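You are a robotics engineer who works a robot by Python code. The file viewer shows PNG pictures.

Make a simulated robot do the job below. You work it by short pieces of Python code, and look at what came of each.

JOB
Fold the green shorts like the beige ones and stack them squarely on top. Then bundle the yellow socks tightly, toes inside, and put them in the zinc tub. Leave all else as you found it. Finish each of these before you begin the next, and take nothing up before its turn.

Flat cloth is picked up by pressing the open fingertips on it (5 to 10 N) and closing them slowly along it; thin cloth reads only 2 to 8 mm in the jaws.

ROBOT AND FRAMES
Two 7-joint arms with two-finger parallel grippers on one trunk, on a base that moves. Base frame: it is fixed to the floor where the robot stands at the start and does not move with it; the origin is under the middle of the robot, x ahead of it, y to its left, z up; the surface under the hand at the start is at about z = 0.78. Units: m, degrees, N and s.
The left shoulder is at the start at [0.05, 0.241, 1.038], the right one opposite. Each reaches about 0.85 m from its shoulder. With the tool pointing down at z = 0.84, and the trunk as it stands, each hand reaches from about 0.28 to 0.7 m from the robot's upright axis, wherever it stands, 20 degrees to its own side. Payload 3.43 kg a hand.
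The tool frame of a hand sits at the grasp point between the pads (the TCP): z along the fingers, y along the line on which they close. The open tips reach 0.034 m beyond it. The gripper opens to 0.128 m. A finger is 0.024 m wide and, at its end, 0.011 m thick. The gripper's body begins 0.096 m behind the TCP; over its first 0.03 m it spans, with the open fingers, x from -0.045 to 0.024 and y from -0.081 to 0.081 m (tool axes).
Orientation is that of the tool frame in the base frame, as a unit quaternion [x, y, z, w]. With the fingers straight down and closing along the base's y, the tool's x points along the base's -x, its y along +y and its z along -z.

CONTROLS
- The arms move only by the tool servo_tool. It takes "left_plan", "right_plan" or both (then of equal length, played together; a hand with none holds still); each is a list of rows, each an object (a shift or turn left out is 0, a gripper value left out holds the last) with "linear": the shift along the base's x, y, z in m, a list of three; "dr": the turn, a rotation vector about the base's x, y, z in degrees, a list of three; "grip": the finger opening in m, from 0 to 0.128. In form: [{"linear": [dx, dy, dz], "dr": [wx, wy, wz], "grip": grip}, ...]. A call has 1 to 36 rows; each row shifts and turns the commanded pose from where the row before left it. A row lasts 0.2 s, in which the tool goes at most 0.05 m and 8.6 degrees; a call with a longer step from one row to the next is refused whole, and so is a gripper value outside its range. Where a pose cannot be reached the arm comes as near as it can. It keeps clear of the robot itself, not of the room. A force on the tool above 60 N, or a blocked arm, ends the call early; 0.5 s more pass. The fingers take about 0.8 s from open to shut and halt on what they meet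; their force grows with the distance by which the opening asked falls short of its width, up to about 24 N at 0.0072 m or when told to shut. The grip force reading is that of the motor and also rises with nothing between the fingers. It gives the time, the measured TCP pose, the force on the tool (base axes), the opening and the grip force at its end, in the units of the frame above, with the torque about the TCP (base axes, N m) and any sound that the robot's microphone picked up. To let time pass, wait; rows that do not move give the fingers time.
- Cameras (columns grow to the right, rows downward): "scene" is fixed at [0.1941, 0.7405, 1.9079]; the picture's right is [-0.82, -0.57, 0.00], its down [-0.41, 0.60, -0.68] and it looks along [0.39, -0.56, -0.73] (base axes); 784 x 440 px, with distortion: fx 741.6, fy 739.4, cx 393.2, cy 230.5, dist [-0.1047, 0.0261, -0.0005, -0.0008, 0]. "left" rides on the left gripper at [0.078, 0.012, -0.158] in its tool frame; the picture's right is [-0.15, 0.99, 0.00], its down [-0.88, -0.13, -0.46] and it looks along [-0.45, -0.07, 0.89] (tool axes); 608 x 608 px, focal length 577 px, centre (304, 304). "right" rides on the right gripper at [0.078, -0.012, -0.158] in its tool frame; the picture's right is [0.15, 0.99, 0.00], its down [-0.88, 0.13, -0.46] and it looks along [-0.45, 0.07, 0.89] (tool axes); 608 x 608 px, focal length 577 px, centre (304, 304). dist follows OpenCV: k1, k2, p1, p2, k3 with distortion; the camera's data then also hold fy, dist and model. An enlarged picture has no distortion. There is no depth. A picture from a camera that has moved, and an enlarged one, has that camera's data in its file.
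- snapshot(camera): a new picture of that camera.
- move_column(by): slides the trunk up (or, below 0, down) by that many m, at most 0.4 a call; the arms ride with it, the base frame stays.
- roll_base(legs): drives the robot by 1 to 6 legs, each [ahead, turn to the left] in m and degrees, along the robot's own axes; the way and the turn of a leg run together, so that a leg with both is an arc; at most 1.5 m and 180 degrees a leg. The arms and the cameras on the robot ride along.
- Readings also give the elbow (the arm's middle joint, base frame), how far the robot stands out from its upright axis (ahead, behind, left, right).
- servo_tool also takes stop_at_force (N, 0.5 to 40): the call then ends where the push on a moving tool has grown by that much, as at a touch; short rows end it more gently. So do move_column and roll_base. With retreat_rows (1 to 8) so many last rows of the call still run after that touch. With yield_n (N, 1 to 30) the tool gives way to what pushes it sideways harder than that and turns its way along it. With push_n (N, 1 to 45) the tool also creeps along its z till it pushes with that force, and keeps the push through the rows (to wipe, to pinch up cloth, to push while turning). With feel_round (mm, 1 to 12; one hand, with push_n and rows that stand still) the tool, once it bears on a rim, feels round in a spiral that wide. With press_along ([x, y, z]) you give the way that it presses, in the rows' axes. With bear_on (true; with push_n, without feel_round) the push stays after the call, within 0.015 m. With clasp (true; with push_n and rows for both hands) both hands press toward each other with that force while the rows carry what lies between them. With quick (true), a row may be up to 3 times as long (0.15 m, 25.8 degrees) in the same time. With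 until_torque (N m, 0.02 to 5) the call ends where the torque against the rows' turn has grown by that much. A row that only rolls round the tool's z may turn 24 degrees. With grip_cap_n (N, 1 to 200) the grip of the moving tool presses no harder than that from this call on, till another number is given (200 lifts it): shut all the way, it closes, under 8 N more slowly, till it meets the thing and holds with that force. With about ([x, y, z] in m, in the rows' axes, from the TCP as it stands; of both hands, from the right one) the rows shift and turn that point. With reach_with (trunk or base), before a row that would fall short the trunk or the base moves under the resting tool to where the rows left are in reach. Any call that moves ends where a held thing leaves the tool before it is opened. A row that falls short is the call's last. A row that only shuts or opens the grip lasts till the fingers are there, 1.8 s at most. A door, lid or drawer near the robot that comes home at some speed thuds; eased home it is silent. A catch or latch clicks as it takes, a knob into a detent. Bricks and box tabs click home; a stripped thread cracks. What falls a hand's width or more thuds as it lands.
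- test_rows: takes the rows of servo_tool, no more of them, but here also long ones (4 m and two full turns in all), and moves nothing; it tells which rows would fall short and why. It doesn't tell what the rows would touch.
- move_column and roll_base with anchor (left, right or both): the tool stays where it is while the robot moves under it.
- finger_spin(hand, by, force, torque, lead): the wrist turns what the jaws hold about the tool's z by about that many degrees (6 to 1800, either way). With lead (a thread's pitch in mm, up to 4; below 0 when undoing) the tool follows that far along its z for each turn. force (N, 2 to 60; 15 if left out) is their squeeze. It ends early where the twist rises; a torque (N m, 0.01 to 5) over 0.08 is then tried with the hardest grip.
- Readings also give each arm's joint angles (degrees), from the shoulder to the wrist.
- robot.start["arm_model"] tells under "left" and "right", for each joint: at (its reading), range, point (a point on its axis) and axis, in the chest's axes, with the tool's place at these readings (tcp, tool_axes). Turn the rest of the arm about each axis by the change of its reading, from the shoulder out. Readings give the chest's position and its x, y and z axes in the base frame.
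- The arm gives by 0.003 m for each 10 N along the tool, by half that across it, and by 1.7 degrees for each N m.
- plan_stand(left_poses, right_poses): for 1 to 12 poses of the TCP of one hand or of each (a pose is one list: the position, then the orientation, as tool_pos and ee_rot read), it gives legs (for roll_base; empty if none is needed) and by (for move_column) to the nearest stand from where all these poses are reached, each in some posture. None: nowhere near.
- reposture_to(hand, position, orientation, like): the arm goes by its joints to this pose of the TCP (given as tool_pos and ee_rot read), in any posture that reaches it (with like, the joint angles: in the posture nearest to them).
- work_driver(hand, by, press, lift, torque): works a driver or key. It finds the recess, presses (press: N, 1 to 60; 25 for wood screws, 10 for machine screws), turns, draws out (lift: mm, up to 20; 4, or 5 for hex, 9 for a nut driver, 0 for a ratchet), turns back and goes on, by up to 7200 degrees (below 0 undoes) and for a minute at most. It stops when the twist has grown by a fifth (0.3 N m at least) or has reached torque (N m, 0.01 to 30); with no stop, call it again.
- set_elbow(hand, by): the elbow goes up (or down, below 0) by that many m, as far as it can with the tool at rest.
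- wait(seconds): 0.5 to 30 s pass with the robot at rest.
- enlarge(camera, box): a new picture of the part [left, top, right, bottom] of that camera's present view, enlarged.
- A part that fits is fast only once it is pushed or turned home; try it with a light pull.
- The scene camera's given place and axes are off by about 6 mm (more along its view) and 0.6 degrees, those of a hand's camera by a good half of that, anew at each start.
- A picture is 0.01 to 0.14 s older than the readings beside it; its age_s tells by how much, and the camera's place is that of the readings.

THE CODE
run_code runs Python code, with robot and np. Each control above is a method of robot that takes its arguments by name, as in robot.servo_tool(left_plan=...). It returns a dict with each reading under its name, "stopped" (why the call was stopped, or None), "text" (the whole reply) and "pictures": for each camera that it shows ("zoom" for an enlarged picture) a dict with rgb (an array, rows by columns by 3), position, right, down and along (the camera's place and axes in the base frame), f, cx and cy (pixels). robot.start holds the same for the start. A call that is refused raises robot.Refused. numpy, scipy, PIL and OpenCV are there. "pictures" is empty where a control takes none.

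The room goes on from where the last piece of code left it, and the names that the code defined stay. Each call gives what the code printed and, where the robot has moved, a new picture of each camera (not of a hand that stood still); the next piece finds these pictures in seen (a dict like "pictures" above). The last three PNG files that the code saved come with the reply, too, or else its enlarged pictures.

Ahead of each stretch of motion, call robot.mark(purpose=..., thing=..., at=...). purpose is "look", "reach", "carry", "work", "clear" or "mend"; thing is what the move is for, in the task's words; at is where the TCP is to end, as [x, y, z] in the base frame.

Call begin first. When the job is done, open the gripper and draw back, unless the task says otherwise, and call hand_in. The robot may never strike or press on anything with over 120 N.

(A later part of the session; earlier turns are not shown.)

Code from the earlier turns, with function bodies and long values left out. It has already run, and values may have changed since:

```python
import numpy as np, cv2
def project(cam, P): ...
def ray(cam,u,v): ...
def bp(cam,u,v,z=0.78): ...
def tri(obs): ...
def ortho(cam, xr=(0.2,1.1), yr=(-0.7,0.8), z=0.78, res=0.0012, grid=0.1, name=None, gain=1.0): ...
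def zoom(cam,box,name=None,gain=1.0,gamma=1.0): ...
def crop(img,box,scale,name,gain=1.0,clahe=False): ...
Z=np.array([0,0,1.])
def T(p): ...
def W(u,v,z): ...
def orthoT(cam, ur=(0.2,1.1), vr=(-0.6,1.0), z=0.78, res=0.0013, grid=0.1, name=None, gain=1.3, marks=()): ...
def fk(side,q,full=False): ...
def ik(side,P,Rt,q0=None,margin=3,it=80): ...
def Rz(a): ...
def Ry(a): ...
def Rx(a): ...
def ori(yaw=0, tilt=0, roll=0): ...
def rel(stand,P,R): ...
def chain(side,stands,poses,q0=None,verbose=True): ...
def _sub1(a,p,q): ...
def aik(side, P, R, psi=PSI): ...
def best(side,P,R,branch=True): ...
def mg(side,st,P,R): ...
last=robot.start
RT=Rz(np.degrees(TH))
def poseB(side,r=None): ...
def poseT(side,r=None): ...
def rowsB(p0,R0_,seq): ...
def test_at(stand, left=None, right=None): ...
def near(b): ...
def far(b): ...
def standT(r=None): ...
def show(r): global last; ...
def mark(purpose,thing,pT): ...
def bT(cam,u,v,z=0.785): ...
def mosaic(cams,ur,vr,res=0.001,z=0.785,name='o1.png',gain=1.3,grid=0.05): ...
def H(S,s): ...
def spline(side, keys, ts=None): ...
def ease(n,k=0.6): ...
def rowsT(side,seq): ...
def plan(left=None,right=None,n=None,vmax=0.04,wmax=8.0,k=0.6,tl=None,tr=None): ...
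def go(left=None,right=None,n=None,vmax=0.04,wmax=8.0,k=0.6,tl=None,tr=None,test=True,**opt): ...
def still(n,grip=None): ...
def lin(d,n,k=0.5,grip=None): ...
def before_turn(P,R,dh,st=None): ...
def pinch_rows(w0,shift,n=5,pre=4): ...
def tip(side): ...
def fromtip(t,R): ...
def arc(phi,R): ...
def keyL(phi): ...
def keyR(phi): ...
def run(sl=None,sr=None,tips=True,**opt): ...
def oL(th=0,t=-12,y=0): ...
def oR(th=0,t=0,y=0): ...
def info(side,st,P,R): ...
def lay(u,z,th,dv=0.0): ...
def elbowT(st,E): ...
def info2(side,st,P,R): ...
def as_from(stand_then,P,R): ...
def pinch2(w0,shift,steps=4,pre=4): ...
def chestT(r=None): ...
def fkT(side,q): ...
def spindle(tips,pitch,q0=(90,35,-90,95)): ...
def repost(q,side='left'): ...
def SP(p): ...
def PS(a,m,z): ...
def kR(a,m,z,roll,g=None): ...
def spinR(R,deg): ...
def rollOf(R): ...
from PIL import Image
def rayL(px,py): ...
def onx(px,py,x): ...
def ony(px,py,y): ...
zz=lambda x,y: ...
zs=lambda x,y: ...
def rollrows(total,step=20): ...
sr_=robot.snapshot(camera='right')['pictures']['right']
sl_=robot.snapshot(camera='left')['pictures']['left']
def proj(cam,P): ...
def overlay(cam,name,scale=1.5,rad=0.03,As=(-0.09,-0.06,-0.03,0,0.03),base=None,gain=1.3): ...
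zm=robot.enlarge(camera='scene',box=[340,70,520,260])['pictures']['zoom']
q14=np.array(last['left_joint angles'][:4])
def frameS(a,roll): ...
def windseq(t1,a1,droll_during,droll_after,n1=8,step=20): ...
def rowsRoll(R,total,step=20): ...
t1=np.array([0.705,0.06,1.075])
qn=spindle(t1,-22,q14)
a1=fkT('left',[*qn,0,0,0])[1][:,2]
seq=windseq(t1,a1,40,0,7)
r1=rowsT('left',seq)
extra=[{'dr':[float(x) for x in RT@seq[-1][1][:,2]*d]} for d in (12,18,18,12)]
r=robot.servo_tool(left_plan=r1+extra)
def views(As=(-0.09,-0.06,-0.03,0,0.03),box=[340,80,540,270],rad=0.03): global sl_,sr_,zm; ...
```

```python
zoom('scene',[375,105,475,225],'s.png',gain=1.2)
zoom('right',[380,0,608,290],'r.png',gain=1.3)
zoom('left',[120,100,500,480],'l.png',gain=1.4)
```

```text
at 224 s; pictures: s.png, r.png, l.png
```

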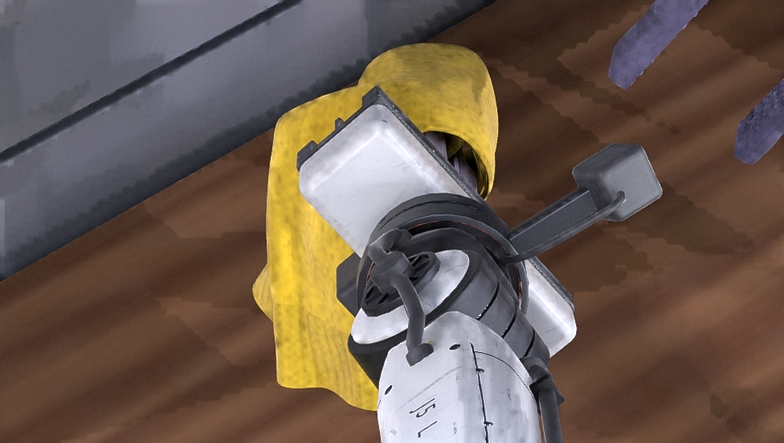

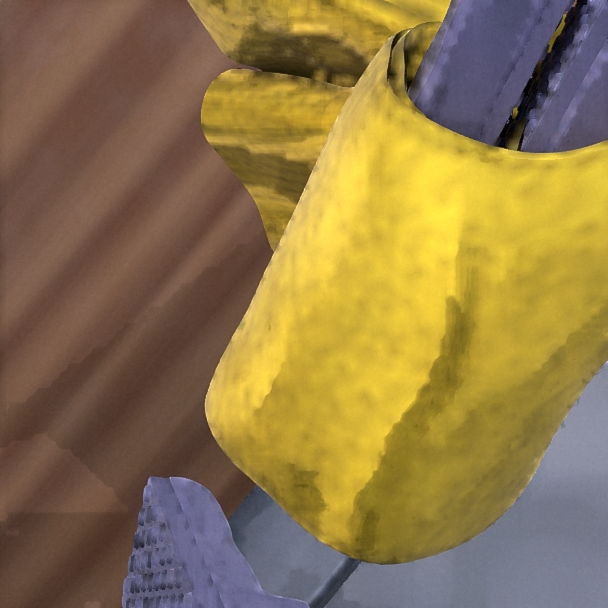

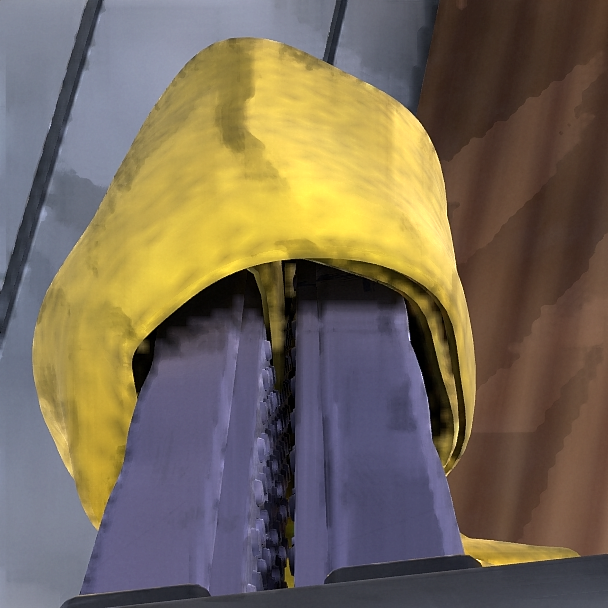

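```python
mark('work','yellow socks',poseT('left')[0])
rows=rollrows(100,20); t=robot.test_rows(left_plan=rows); print(t['text'])
r=robot.servo_tool(left_plan=rows); show(r)
print(rollOf(poseT('left')[1]),tip('left'))
views()
```

```text
every row is in reach
t 225.2 stopped None stand [0.101 0.052 5.9  ]
left p [0.682 0.082 1.087] yaw/tilt/roll [ 18.2  51.9 -53.8] F [2.2, -0.5, 3.5] w 0.0034 gf 23.7 q [144.2, 19.8, -137.4, 100.1, -14.1, -0.6, -173.7]
right p [ 0.607 -0.032  1.127] yaw/tilt/roll [-53.3   0.1  29.8] F [-0.1, -0.3, -0.4] w 0.0598 gf 0.1 q [123.2, 38.5, -80.1, 91.2, -75.5, 92.0, -62.5]
147.66422812703402 [0.705 0.062 1.075]
at 226 s; pictures: scene, left, l.png, r.png, s.png
```

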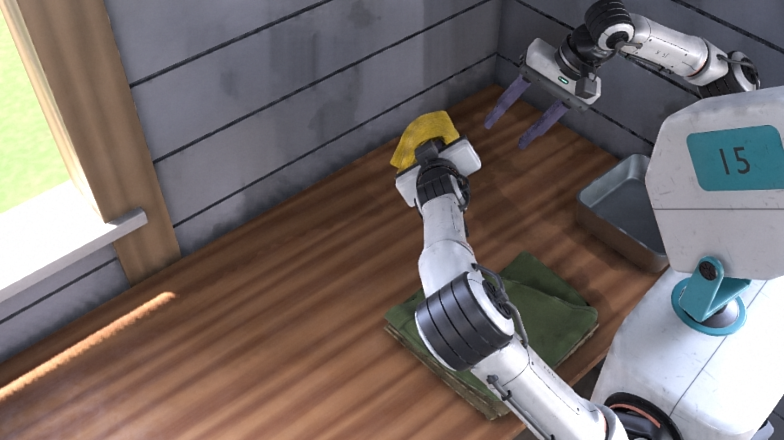

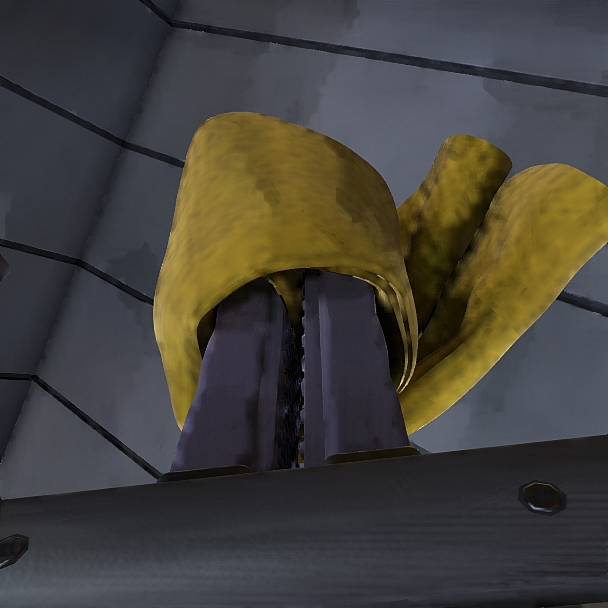

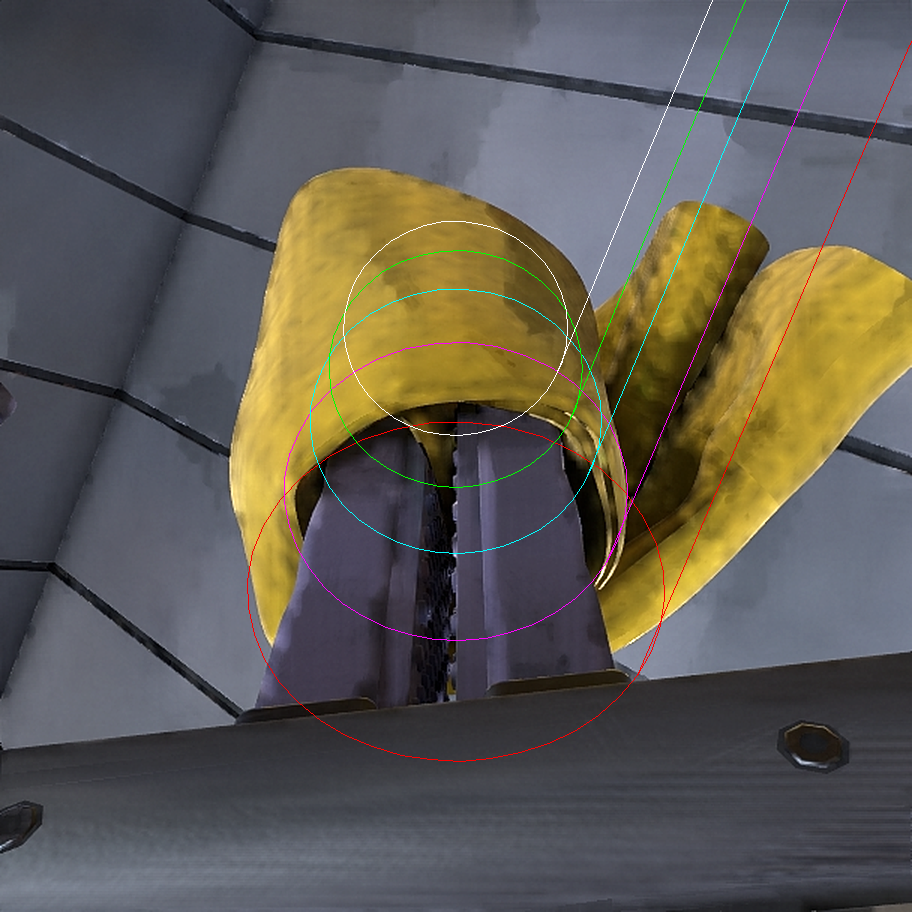

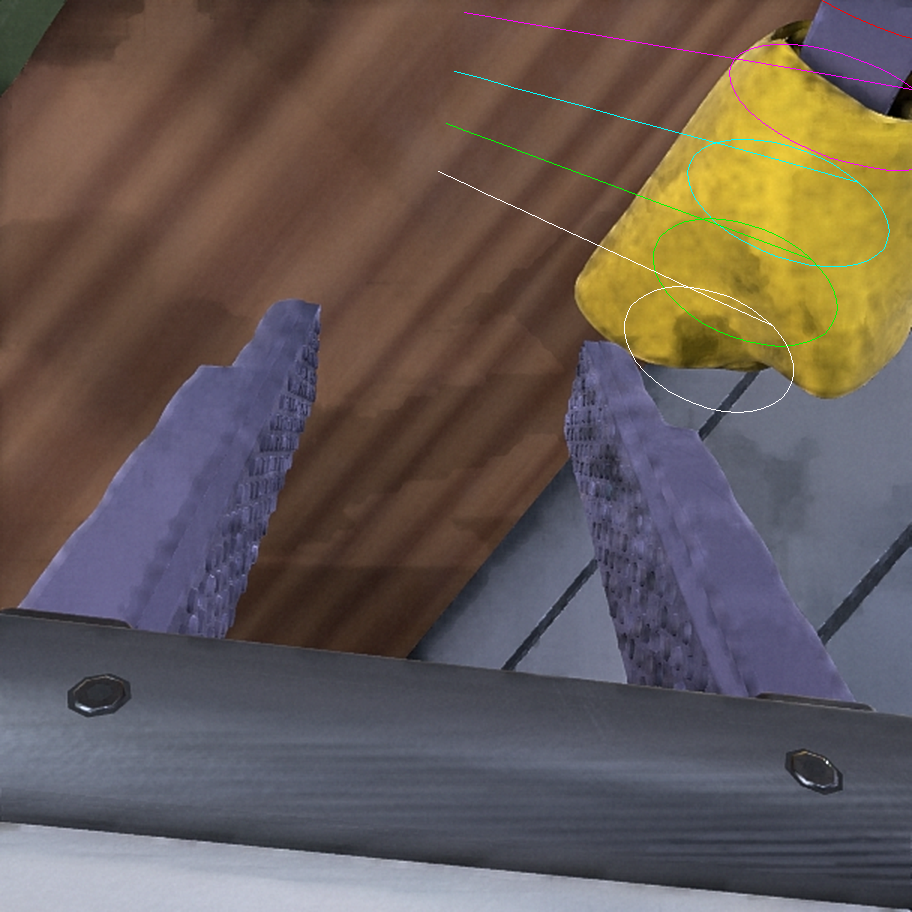

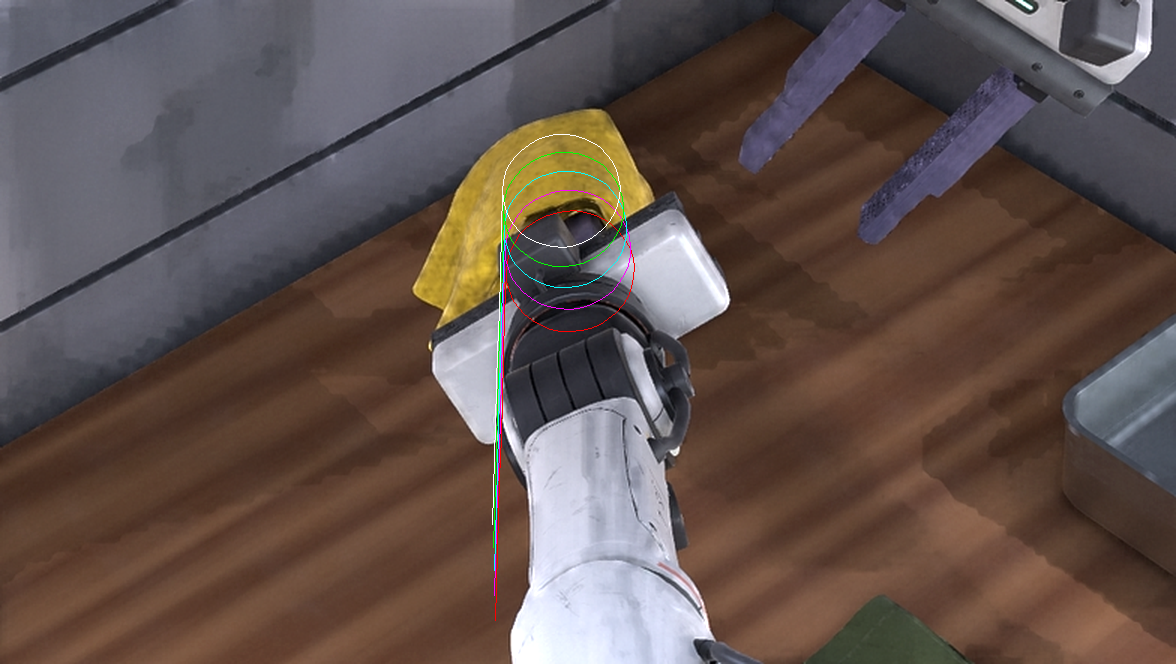

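```python
def axesS():
    p,R=poseT('left'); a=R[:,2]; mm=np.cross(Z,a); mm/=np.linalg.norm(mm); return p+0.034*a,a,mm,np.cross(a,mm)
def clampK(A,M,H,roll,g=None,ax=None):
    t0,a,mm,up=ax or axesS(); c,s=np.cos(np.radians(roll)),np.sin(np.radians(roll))
    z=-up*c+mm*s; x=-a; R=np.c_[x,np.cross(z,x),z]
    return (t0+A*a+M*R[:,1]-H*z-0.034*z,R,g)     # H: height of the open tips over the spindle's axis
st=standT()
for roll in (10,20,30,40):
    for H in (-0.03,0.05):
        k=clampK(0.016,0,H,roll); print(roll,H,np.round(k[0],3),info2('right',st,k[0],k[1]))
mark('work','yellow socks',poseT('left')[0])
r=robot.servo_tool(left_plan=rollrows(80,20)); show(r)
print(rollOf(poseT('left')[1]),tip('left'))
views()
```

```text
10 -0.03 [0.718 0.049 1.073] out
10 0.05 [0.73  0.019 1.146] out
20 -0.03 [0.717 0.048 1.072] (5, array([ 114.,   -9.,   92.,    8.,  119.,  108., -116.]), array([ 0.45, -0.1 ,  1.16]), np.float64(-0.143))
20 0.05 [0.719 0.01  1.142] out
30 -0.03 [0.717 0.048 1.072] (34, array([ 120.,   15., -109.,   41.,  -36.,   81., -101.]), array([ 0.44, -0.24,  1.19]), np.float64(-0.241))
30 0.05 [0.709 0.001 1.137] (24, array([ 127.,   14., -121.,   32.,  -23.,   91., -106.]), array([ 0.42, -0.23,  1.22]), np.float64(-0.242))
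40 -0.03 [0.716 0.048 1.072] (46, array([ 117.,   26., -100.,   58.,  -46.,   67.,  -93.]), array([ 0.44, -0.29,  1.17]), np.float64(-0.293))
40 0.05 [ 0.699 -0.005  1.129] (40, array([ 125.,   30., -104.,   57.,  -40.,   75.,  -96.]), array([ 0.41, -0.32,  1.19]), np.float64(-0.317))
t 227.4 stopped None stand [0.101 0.052 6.   ]
left p [0.682 0.082 1.088] yaw/tilt/roll [-112.7   40.2   61.3] F [0.8, -0.3, 2.2] w 0.0034 gf 23.8 q [149.8, 12.9, -146.7, 99.9, -85.4, -9.5, -173.5]
right p [ 0.607 -0.032  1.127] yaw/tilt/roll [-53.3   0.1  29.8] F [-0.1, -0.8, -0.9] w 0.0598 gf 0.1 q [123.1, 38.6, -80.2, 91.4, -75.5, 91.9, -62.3]
-133.92162676199305 [0.705 0.062 1.076]
at 228 s; pictures: scene, left, l.png, r.png, s.png
```

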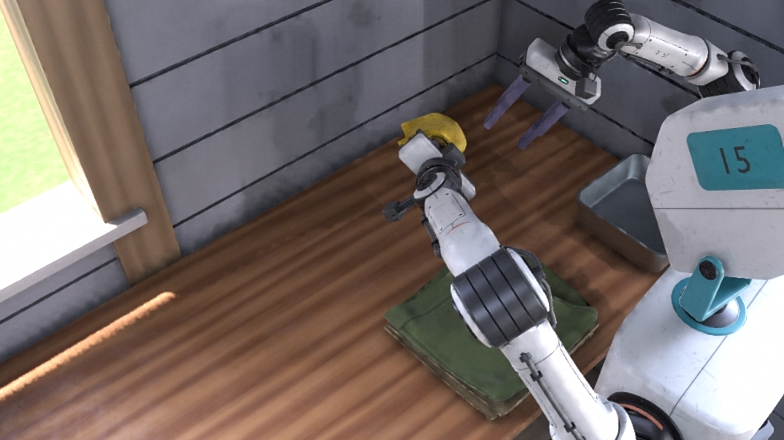

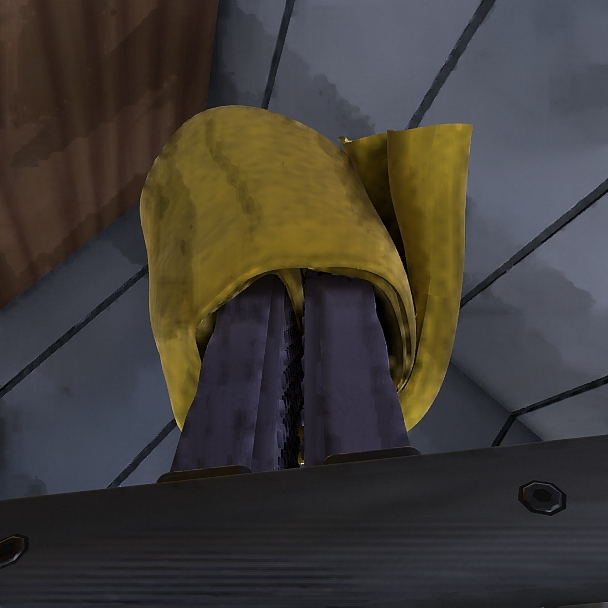

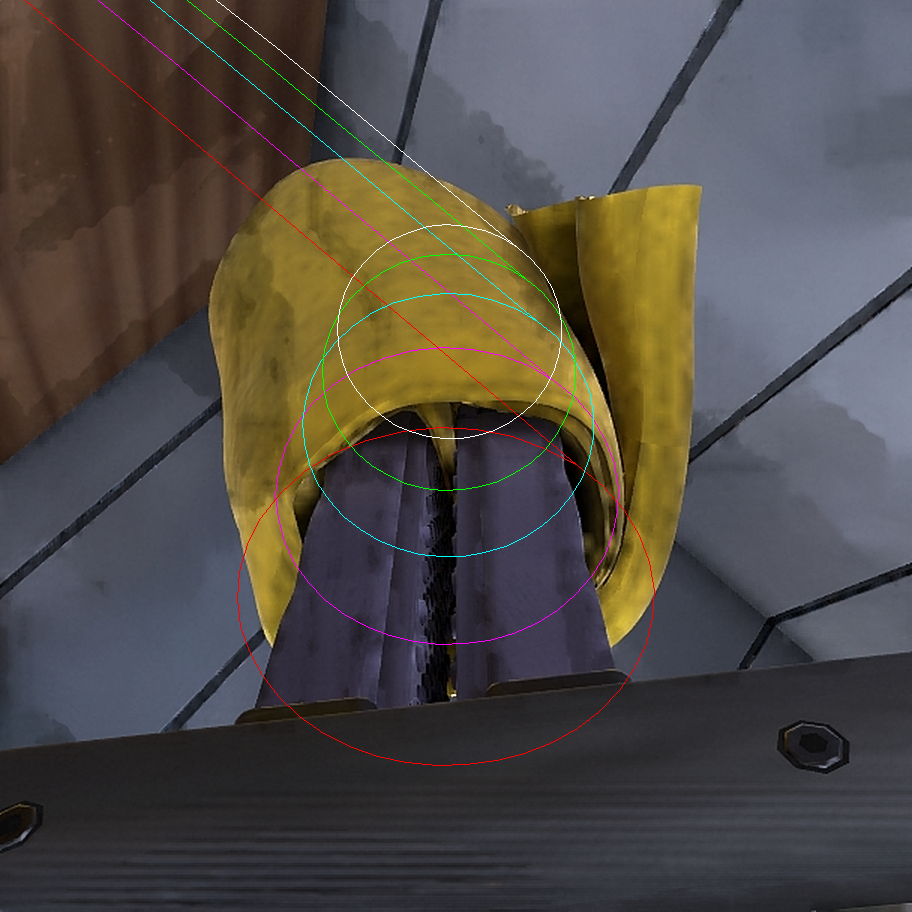

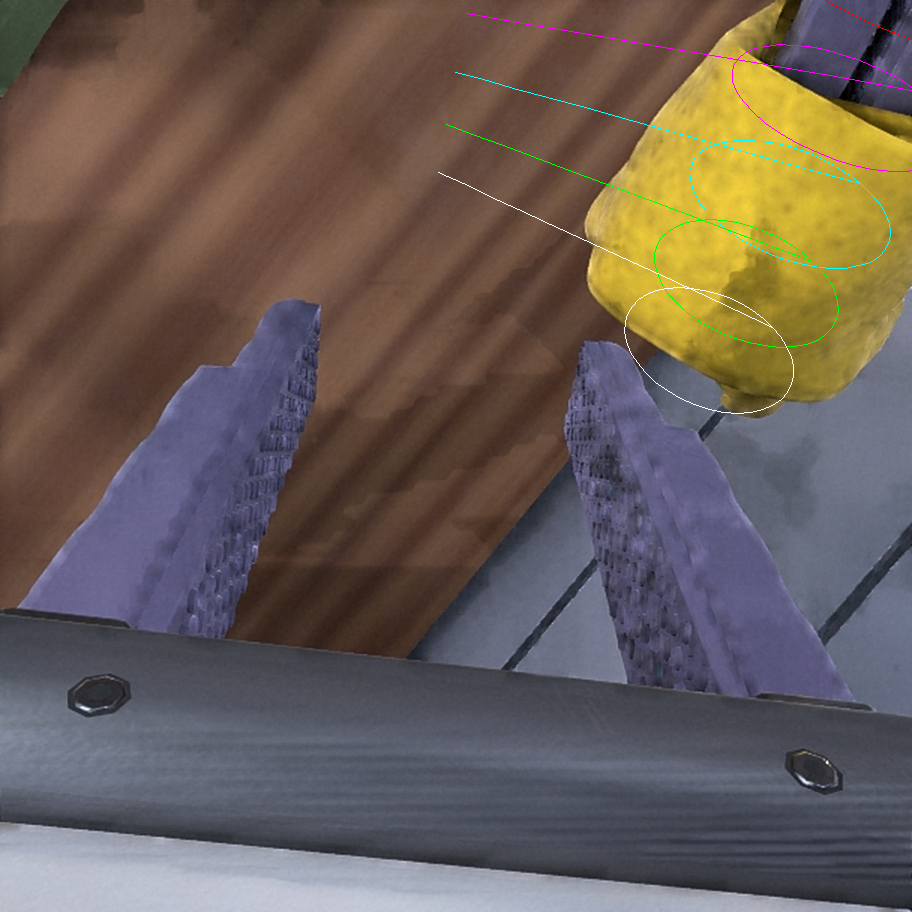

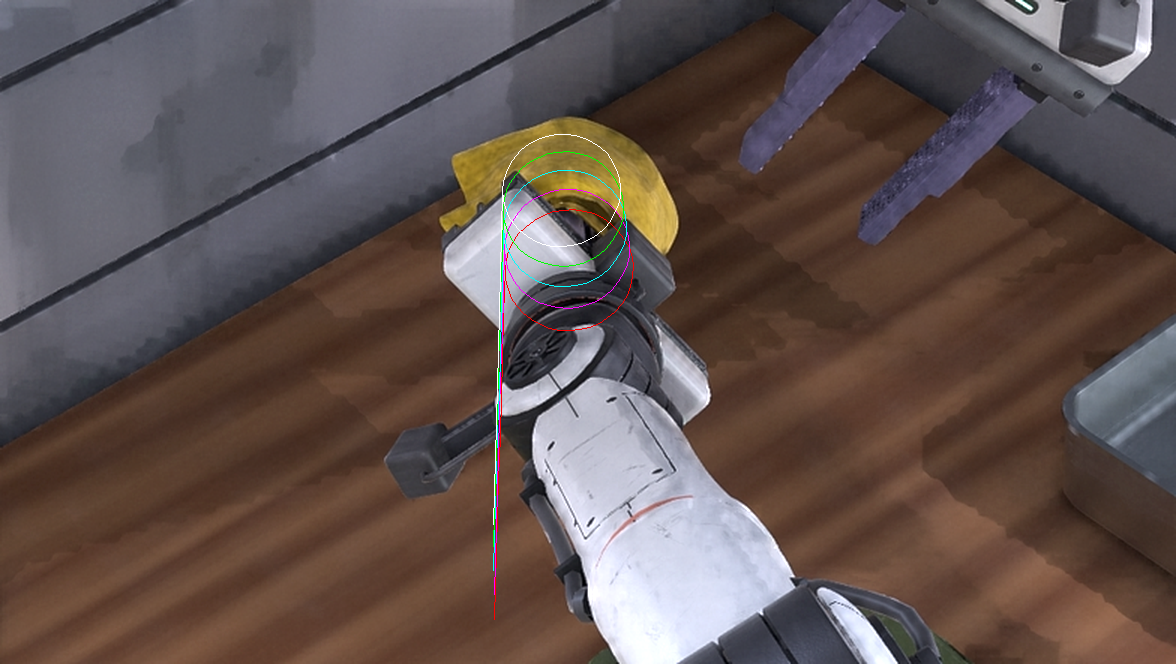

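```python
zl=robot.enlarge(camera='left',box=[120,80,500,460])['pictures']['zoom']; Image.fromarray(np.clip(zl['rgb']*1.7,0,255).astype(np.uint8)).save('l.png')
zs_=robot.enlarge(camera='scene',box=[385,100,485,175])['pictures']['zoom']; Image.fromarray(np.clip(zs_['rgb']*1.3,0,255).astype(np.uint8)).save('s.png')
zr=robot.enlarge(camera='right',box=[330,0,608,290])['pictures']['zoom']; Image.fromarray(np.clip(zr['rgb']*1.2,0,255).astype(np.uint8)).save('r.png')
```

```text
at 228 s; pictures: l.png, s.png, r.png
```

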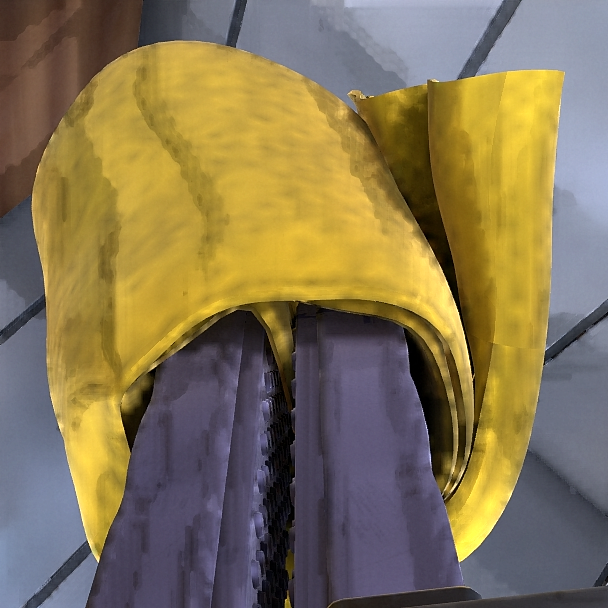

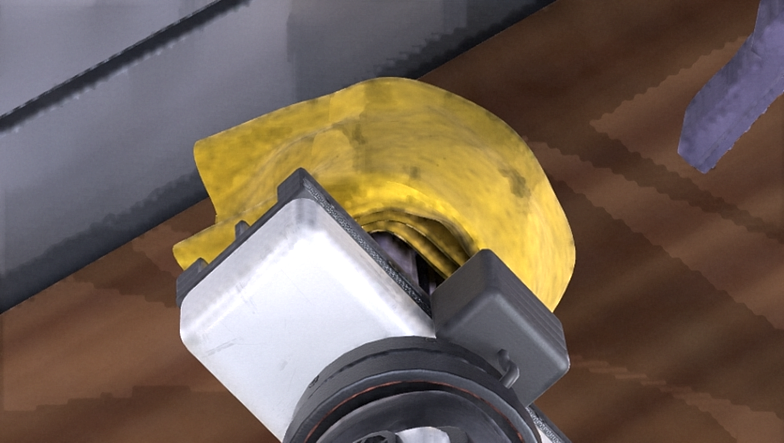

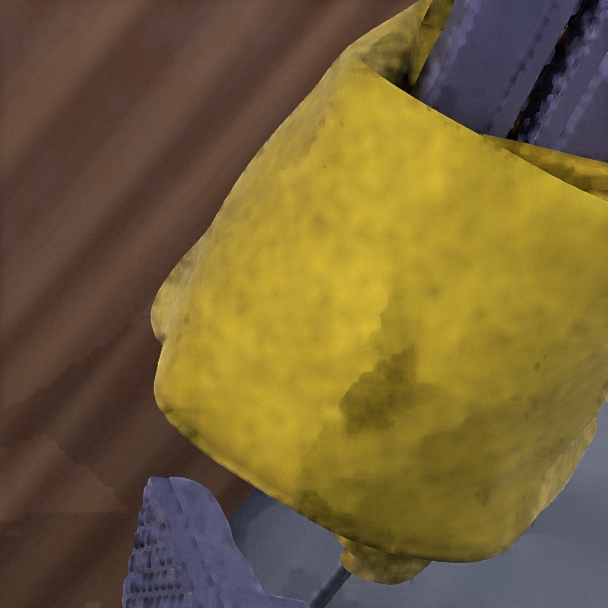

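```python
t0,a,mm,up=axesS(); print(t0,a,mm,up)
def rayT(cam,px,py):
    d=np.array(cam['along'])+np.array(cam['right'])*(px-cam['cx'])/cam['f']+np.array(cam['down'])*(py-cam['cy'])/cam['f']
    return T(np.array(cam['position'])),RT.T@d/np.linalg.norm(d)
def tri2(A,B):
    (o1,d1),(o2,d2)=rayT(*A),rayT(*B); s=np.linalg.lstsq(np.c_[d1,-d2],o2-o1,rcond=None)[0]
    P1,P2=o1+s[0]*d1,o2+s[1]*d2; return (P1+P2)/2,np.linalg.norm(P1-P2)
S=lambda P:np.round([(P-t0)@a,(P-t0)@mm,(P-t0)@up],3)
for pl in ((563,71),(430,81),(352,94)):
    for ps in ((195,143),(174,247)):
        P,e=tri2((zl,*pl),(zs_,*ps)); print(pl,ps,S(P),round(e,4))
# rim of the free end: silhouette points of the right picture against the scene silhouette
print('right cam at',S(rayT(zr,0,0)[0]))
for pr in ((155,405),(150,315),(250,480),(340,535),(385,583),(490,558),(596,425),(350,52),(480,133),(608,200)):
    o,d=rayT(zr,*pr); out=[]
    for rr in (0.03,0.04,0.05):
        oo=np.array([(o-t0)@mm,(o-t0)@up]); dd=np.array([d@mm,d@up]); b=oo@dd/(dd@dd); disc=b*b-(oo@oo-rr*rr)/(dd@dd)
        s=-b-np.sqrt(max(disc,0)); out.append(S(o+s*d))
    print(pr,*out)
for ps in ((392,78),(500,122),(555,185),(576,255),(555,308),(300,105)):
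    o,d=rayT(zs_,*ps); print(ps,*[S(o+d*((t0+A*a-o)@a)/(d@a)) for A in (0.01,0.025)])
```

```text
[0.706 0.06  1.075] [ 0.689 -0.625 -0.367] [ 0.672  0.741 -0.   ] [ 0.272 -0.247  0.93 ]
(563, 71) (195, 143) [0.01  0.062 0.023] 0.0131
(563, 71) (174, 247) [-0.038  0.064  0.007] 0.0065
(430, 81) (195, 143) [0.049 0.052 0.011] 0.0078
(430, 81) (174, 247) [-0.011  0.057 -0.003] 0.0095
(352, 94) (195, 143) [0.067 0.044 0.002] 0.0251
(352, 94) (174, 247) [ 0.001  0.051 -0.009] 0.0224
right cam at [-0.165 -0.206  0.132]
(155, 405) [ 0.022 -0.031 -0.033] [ 0.022 -0.031 -0.033] [ 0.007 -0.046 -0.02 ]
(150, 315) [-0.003 -0.038 -0.038] [-0.003 -0.038 -0.038] [-0.003 -0.038 -0.038]
(250, 480) [ 0.016 -0.03   0.001] [ 0.006 -0.039  0.008] [-0.003 -0.048  0.014]
(340, 535) [ 0.016 -0.02   0.022] [ 0.007 -0.029  0.028] [-0.001 -0.038  0.033]
(385, 583) [ 0.031 -0.004  0.03 ] [ 0.018 -0.017  0.036] [ 0.008 -0.028  0.042]
(490, 558) [0.021 0.016 0.038] [0.021 0.016 0.038] [-0.001 -0.01   0.049]
(596, 425) [-0.021  0.016  0.039] [-0.021  0.016  0.039] [-0.037 -0.008  0.049]
(350, 52) [-0.068 -0.022 -0.026] [-0.076 -0.038 -0.013] [-0.083 -0.05  -0.002]
(480, 133) [-0.074 -0.028  0.011] [-0.079 -0.036  0.017] [-0.083 -0.045  0.023]
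(608, 200) [-0.07  -0.01   0.028] [-0.075 -0.021  0.034] [-0.08  -0.031  0.039]
(392, 78) [ 0.01  -0.002  0.044] [ 0.025 -0.003  0.039]
(500, 122) [ 0.01  -0.034  0.031] [ 0.025 -0.035  0.026]
(555, 185) [ 0.01  -0.052  0.012] [ 0.025 -0.053  0.007]
(576, 255) [ 0.01  -0.059 -0.01 ] [ 0.025 -0.06  -0.015]
(555, 308) [ 0.01  -0.053 -0.027] [ 0.025 -0.055 -0.032]
(300, 105) [0.01  0.025 0.035] [0.025 0.025 0.031]
at 228 s; pictures: none, as the robot has not moved
```

```python
st=standT(); AX=axesS()
for roll in (50,60,70,80,90):
    for H in (-0.04,0.075):
        k=clampK(0.014,0,H,roll); print(roll,H,np.round(k[0],3),info2('right',st,k[0],k[1]))
print('now',S(tip('right')))
for s_ in (st,np.array([0.0,0.07,3.]),np.array([-0.1,0.09,0.])):
    for tl_ in (0,15):
        for zt in (0.80,0.93):
            R_=ori(0,tl_,0); P_=fromtip(np.array([0.47,-0.28,zt]),R_); print(s_,tl_,zt,info2('right',s_,P_,R_))
zt_=robot.enlarge(camera='scene',box=[560,140,700,285])['pictures']['zoom']; Image.fromarray(np.clip(zt_['rgb']*1.3,0,255).astype(np.uint8)).save('s.png')
s0=robot.start['pictures']['scene']; Image.fromarray(s0['rgb']).save('l.png')
```

```text
50 -0.04 [0.718 0.056 1.066] (55, array([109.,  33., -89.,  71., -60.,  56., -85.]), array([ 0.44, -0.32,  1.12]), np.float64(-0.325))
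50 0.075 [ 0.679 -0.027  1.135] (48, array([119.,  44., -89.,  75., -53.,  66., -86.]), array([ 0.39, -0.38,  1.15]), np.float64(-0.376))
60 -0.04 [0.718 0.056 1.067] (61, array([103.,  38., -83.,  82., -71.,  45., -77.]), array([ 0.43, -0.35,  1.09]), np.float64(-0.351))
60 0.075 [ 0.667 -0.032  1.121] (53, array([100.,  51., -65.,  90., -71.,  61., -77.]), array([ 0.39, -0.4 ,  1.07]), np.float64(-0.413))
70 -0.04 [0.719 0.056 1.068] (54, array([  75.,   33.,  -46.,   90., -102.,   53.,  -70.]), array([ 0.44, -0.33,  0.97]), np.float64(-0.368))
70 0.075 [ 0.657 -0.033  1.105] (41, array([ 66.,  40., -23., 102., -98.,  71., -70.]), array([ 0.41, -0.36,  0.94]), np.float64(-0.438))
80 -0.04 [0.719 0.056 1.069] (47, array([  63.,   29.,  -35.,   96., -116.,   49.,  -68.]), array([ 0.43, -0.31,  0.92]), np.float64(-0.378))
80 0.075 [ 0.649 -0.033  1.088] (31, array([  51.,   37.,  -14.,  112., -108.,   63.,  -70.]), array([ 0.39, -0.35,  0.88]), np.float64(-0.452))
90 -0.04 [0.72  0.056 1.07 ] (37, array([  57.,   30.,  -35.,  100., -127.,   37.,  -62.]), array([ 0.42, -0.31,  0.89]), np.float64(-0.381))
90 0.075 [ 0.642 -0.029  1.07 ] (24, array([  44.,   48.,  -23.,  119., -116.,   38.,  -61.]), array([ 0.34, -0.4 ,  0.89]), np.float64(-0.456))
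now [-0.017 -0.119  0.019]
[0.101 0.052 6.   ] 0 0.8 (25, array([ -32.,  104.,   33.,  119.,  -80.,   84., -138.]), array([ 0.25, -0.48,  1.1 ]), np.float64(-0.484))
[0.101 0.052 6.   ] 0 0.93 (25, array([  -5.,  121.,   19.,  110.,  -57.,   90., -147.]), array([ 0.22, -0.44,  1.2 ]), np.float64(-0.474))
[0.101 0.052 6.   ] 15 0.8 (11, array([  -3.,   74.,   17.,  133., -104.,  100., -138.]), array([ 0.2 , -0.48,  0.95]), np.float64(-0.492))
[0.101 0.052 6.   ] 15 0.93 (20, array([  13.,  106.,   15.,  124.,  -71.,   92., -138.]), array([ 0.19, -0.48,  1.12]), np.float64(-0.488))
[0.   0.07 3.  ] 0 0.8 (23, array([ 104.,   63., -103.,   92.,  -84.,   89., -148.]), array([ 0.21, -0.44,  1.07]), np.float64(-0.439))
[0.   0.07 3.  ] 0 0.93 (18, array([ 136.,   54., -127.,   85.,  -65.,   95., -154.]), array([ 0.2 , -0.41,  1.17]), np.float64(-0.425))
[0.   0.07 3.  ] 15 0.8 (30, array([ 111.,   73., -111.,  109.,  -94.,   76., -142.]), array([ 0.16, -0.46,  1.07]), np.float64(-0.462))
[0.   0.07 3.  ] 15 0.93 (25, array([ -39.,  114.,   57.,  102.,  -77.,   88., -146.]), array([ 0.16, -0.45,  1.14]), np.float64(-0.453))
[-0.1   0.09  0.  ] 0 0.8 (14, array([111.,  -8., 128.,  57.,  52.,  75., 143.]), array([ 0.24, -0.11,  1.15]), np.float64(-0.359))
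[-0.1   0.09  0.  ] 0 0.93 (17, array([122.,  -5., 130.,  48.,  43.,  89., 149.]), array([ 0.21, -0.13,  1.2 ]), np.float64(-0.337))
[-0.1   0.09  0.  ] 15 0.8 (17, array([  99.,   55., -100.,   80.,  -91.,   75., -155.]), array([ 0.13, -0.4 ,  1.07]), np.float64(-0.406))
[-0.1   0.09  0.  ] 15 0.93 (13, array([ 109.,   51.,  -90.,   73.,  -89.,   93., -158.]), array([ 0.14, -0.39,  1.1 ]), np.float64(-0.392))
at 228 s; pictures: s.png, l.png
```

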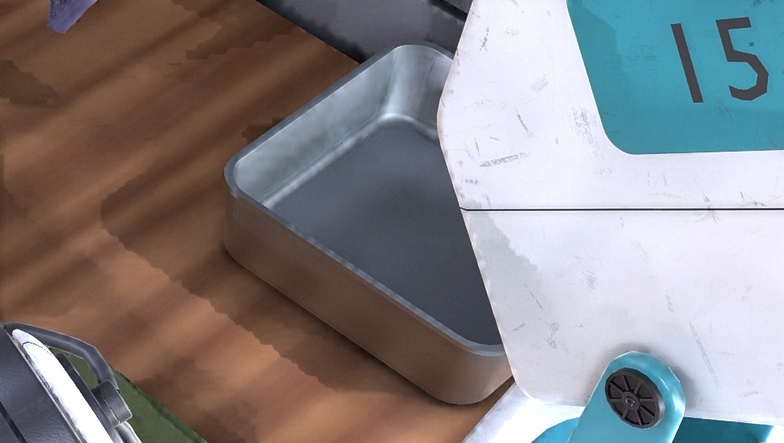

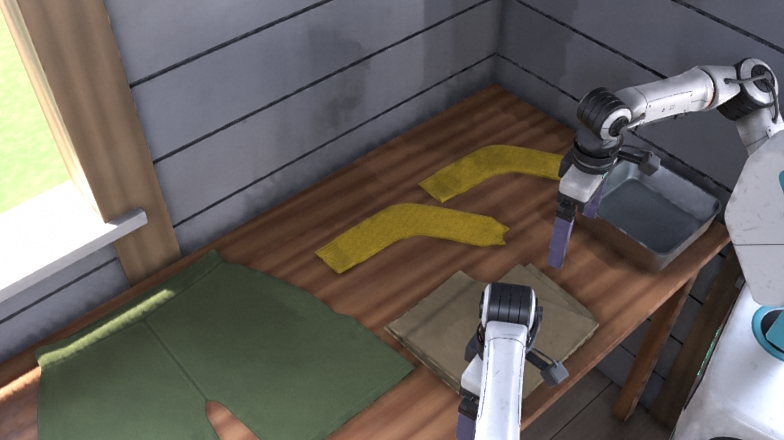

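```python
keys=[clampK(0.018,-0.006,0.065,42,0.128),clampK(0.017,-0.004,0.0,56,0.128),clampK(0.0145,0,-0.04,68,0.128)]
f=spline('right',keys,None)
for x in np.linspace(0,1,13):
    P_,R_,g=f(x)[:3]; tp=P_+0.034*R_[:,2]
    print(round(x,2),S(tp+R_[:,1]*g/2),S(tp-R_[:,1]*g/2),round(g,3),info2('right',st,P_,R_)[1:])
kwp=plan(right=keys,vmax=0.022,wmax=6); print(len(kwp['right_plan']),robot.test_rows(**kwp)['text'])
```

```text
0.0 [-0.017 -0.093  0.033] [-0.015 -0.144  0.002] 0.06 (array([ 139.,   35., -102.,   84.,  -62.,   82.,  -70.]), array([ 0.36, -0.34,  1.23]), np.float64(-0.342))
0.08 [-0.007 -0.074  0.044] [-0.005 -0.133  0.005] 0.071 (array([134.,  36., -99.,  80., -62.,  81., -74.]), array([ 0.37, -0.34,  1.21]), np.float64(-0.343))
0.17 [ 0.002 -0.056  0.055] [ 0.004 -0.124  0.007] 0.082 (array([ 133.,   35., -101.,   75.,  -58.,   78.,  -79.]), array([ 0.38, -0.34,  1.21]), np.float64(-0.343))
0.25 [ 0.009 -0.04   0.064] [ 0.011 -0.115  0.008] 0.094 (array([ 132.,   35., -103.,   71.,  -53.,   76.,  -83.]), array([ 0.38, -0.34,  1.21]), np.float64(-0.342))
0.33 [ 0.014 -0.025  0.073] [ 0.016 -0.107  0.007] 0.105 (array([ 131.,   35., -104.,   68.,  -48.,   74.,  -88.]), array([ 0.39, -0.34,  1.2 ]), np.float64(-0.34))
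0.42 [ 0.017 -0.012  0.08 ] [ 0.018 -0.101  0.005] 0.116 (array([ 129.,   35., -105.,   65.,  -44.,   73.,  -92.]), array([ 0.39, -0.34,  1.2 ]), np.float64(-0.339))
0.5 [ 0.018 -0.001  0.087] [ 0.018 -0.096  0.002] 0.128 (array([ 128.,   35., -106.,   62.,  -39.,   72.,  -95.]), array([ 0.4 , -0.34,  1.19]), np.float64(-0.339))
0.58 [0.019 0.007 0.083] [ 0.019 -0.081 -0.01 ] 0.128 (array([120.,  38., -93.,  68., -50.,  68., -90.]), array([ 0.41, -0.35,  1.16]), np.float64(-0.351))
0.67 [0.019 0.019 0.066] [ 0.019 -0.062 -0.033] 0.128 (array([116.,  41., -92.,  75., -54.,  59., -87.]), array([ 0.41, -0.36,  1.14]), np.float64(-0.361))
0.75 [0.017 0.031 0.051] [ 0.017 -0.042 -0.053] 0.128 (array([109.,  42., -85.,  81., -63.,  54., -82.]), array([ 0.42, -0.37,  1.11]), np.float64(-0.366))
0.83 [0.016 0.041 0.047] [ 0.016 -0.024 -0.064] 0.128 (array([ 97.,  41., -71.,  84., -77.,  53., -76.]), array([ 0.43, -0.36,  1.07]), np.float64(-0.368))
0.92 [0.015 0.051 0.044] [ 0.015 -0.006 -0.071] 0.128 (array([ 82.,  36., -52.,  87., -93.,  58., -72.]), array([ 0.44, -0.34,  1.  ]), np.float64(-0.368))
1.0 [0.015 0.061 0.044] [ 0.015  0.013 -0.074] 0.128 (array([  77.,   33.,  -46.,   88., -101.,   55.,  -71.]), array([ 0.45, -0.32,  0.98]), np.float64(-0.365))
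18 every row is in reach
at 228 s; pictures: scene
```

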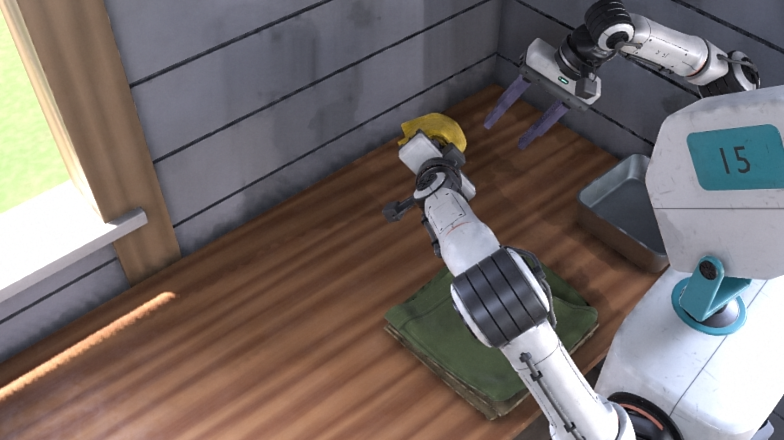

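```python
keys=[clampK(0.018,-0.012,0.065,42,0.128),clampK(0.018,-0.009,0.0,56,0.128),clampK(0.0145,0,-0.04,68,0.128)]
mark('reach','yellow socks',keys[-1][0])
r=go(right=keys,vmax=0.025,wmax=6)
print(S(tip('right')),T(np.array(last['right_elbow'])))
views(As=(-0.09,-0.06,-0.03,0,0.03),box=[360,70,540,220])
```

```text
rows 16
t 231.6 stopped None stand [0.101 0.052 5.9  ]
left p [0.682 0.081 1.088] yaw/tilt/roll [-112.6   40.4   61.2] F [0.4, -0.7, 2.0] w 0.0034 gf 23.7 q [149.9, 12.7, -146.8, 99.8, -85.6, -9.6, -173.0]
right p [0.719 0.056 1.068] yaw/tilt/roll [-41.7 -21.6  68.2] F [-1.7, -2.0, -1.1] w 0.1277 gf 0.1 q [94.7, 44.4, -76.7, 95.0, -86.1, 36.3, -65.8]
[ 0.014  0.035 -0.014] [ 0.425 -0.36   1.064]
at 232 s; pictures: scene, right, l.png, r.png, s.png
```

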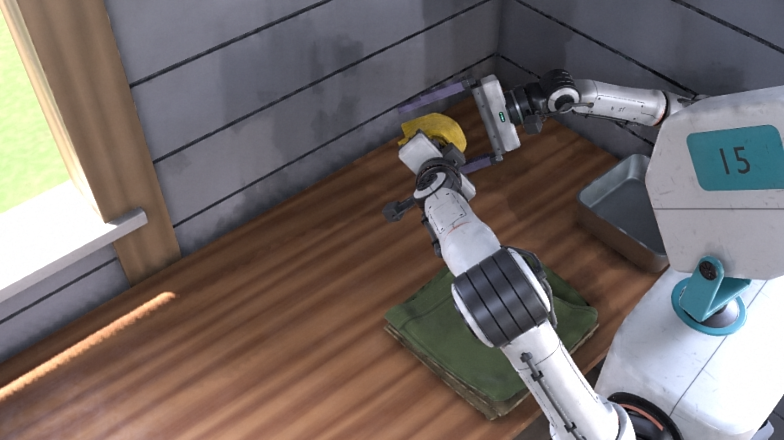

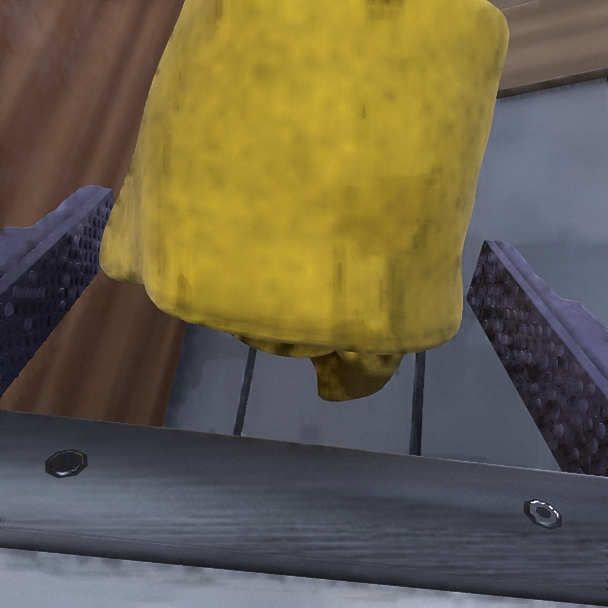

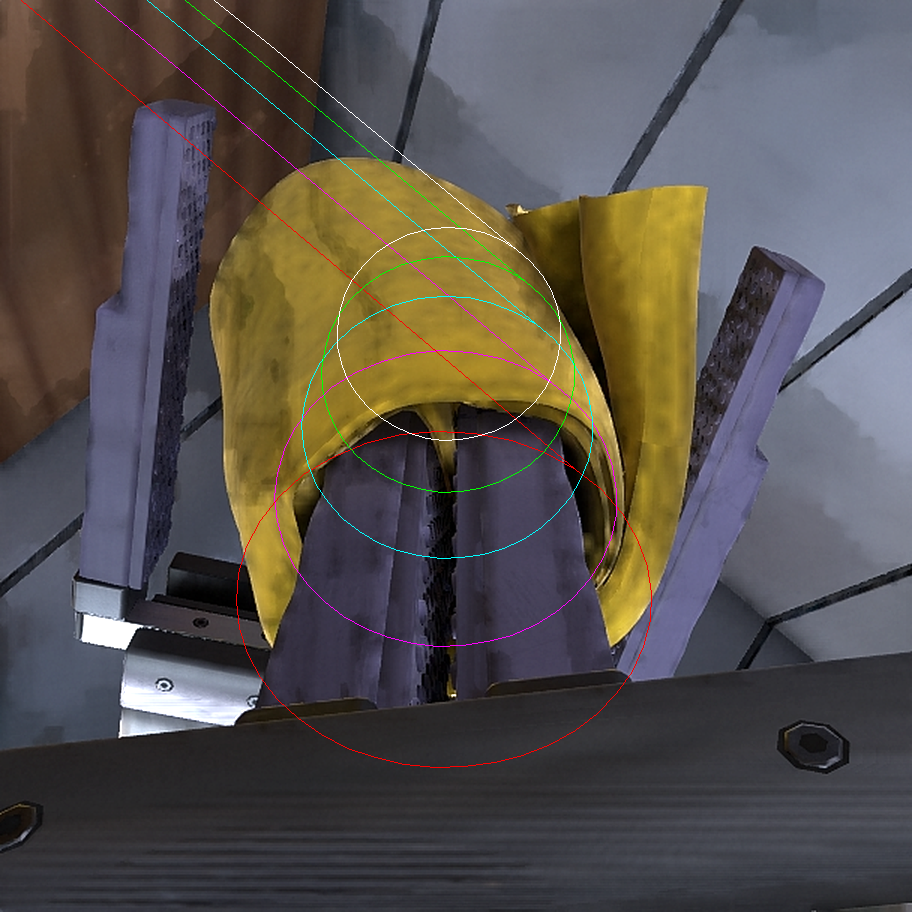

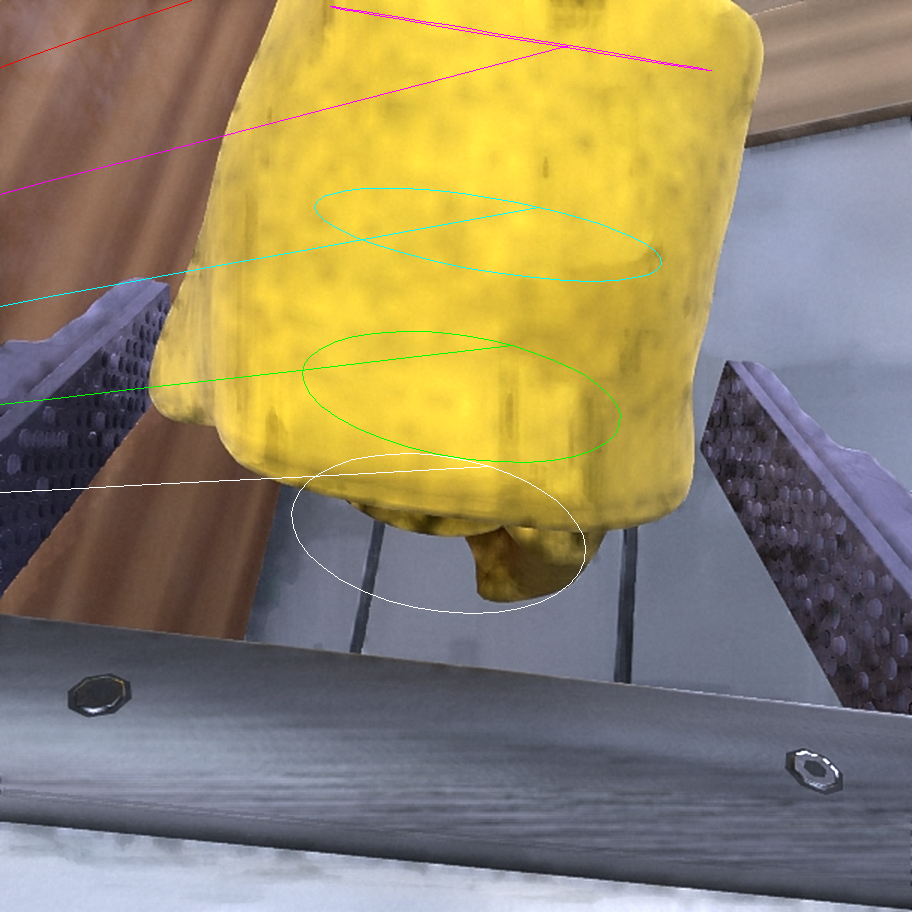

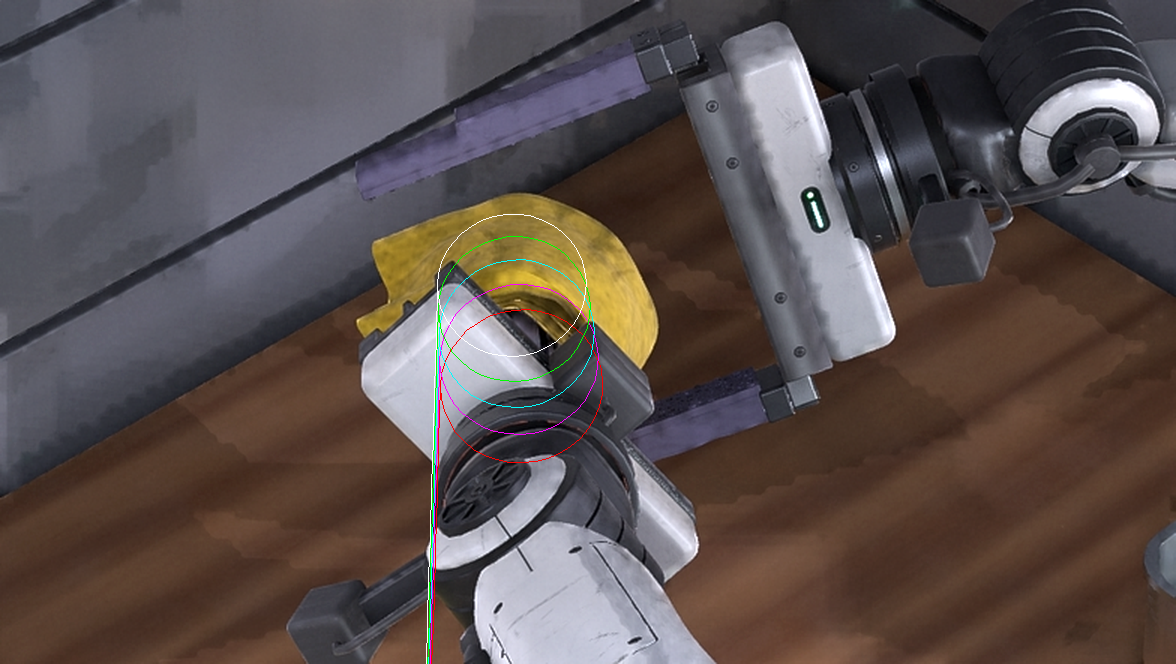

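```python
t0,a,mm,up=axesS()
print(robot.test_rows(left_plan=lin(-a*0.02,4)+lin(-a*0.11,6))['text'])
kc=clampK(0.004,0.0,-0.04,68,0.0)
mark('reach','yellow socks',kc[0])
rows=lin(-a*0.0105,2); rows[1]['grip']=0.10
r=robot.servo_tool(right_plan=rows+[{'grip':0.0}],grip_cap_n=4); show(r)
print(S(tip('right')))
views(box=[360,70,540,220])
```

```text
left hand would fall short: row 9, 10 (row 9: joint 3, 5 at its end (1 is at the shoulder); short by 0.006 m and 0.0 degrees; another posture of the arm reaches the last pose; with reach_with the robot looks for a place from which the rows are in reach)
t 237.5 stopped None stand [0.101 0.052 5.9  ]
left p [0.682 0.081 1.087] yaw/tilt/roll [-112.6   40.4   61.2] F [0.1, -0.8, 2.0] w 0.0031 gf 23.6 q [149.9, 12.7, -146.8, 99.9, -85.8, -9.5, -172.9]
right p [0.712 0.062 1.072] yaw/tilt/roll [-41.7 -21.6  68.2] F [0.0, -1.3, 0.0] w 0.053 gf 3.4 q [95.6, 44.1, -77.1, 96.1, -87.8, 36.6, -63.0]
[ 0.004  0.036 -0.014]
at 238 s; pictures: scene, right, l.png, r.png, s.png
```

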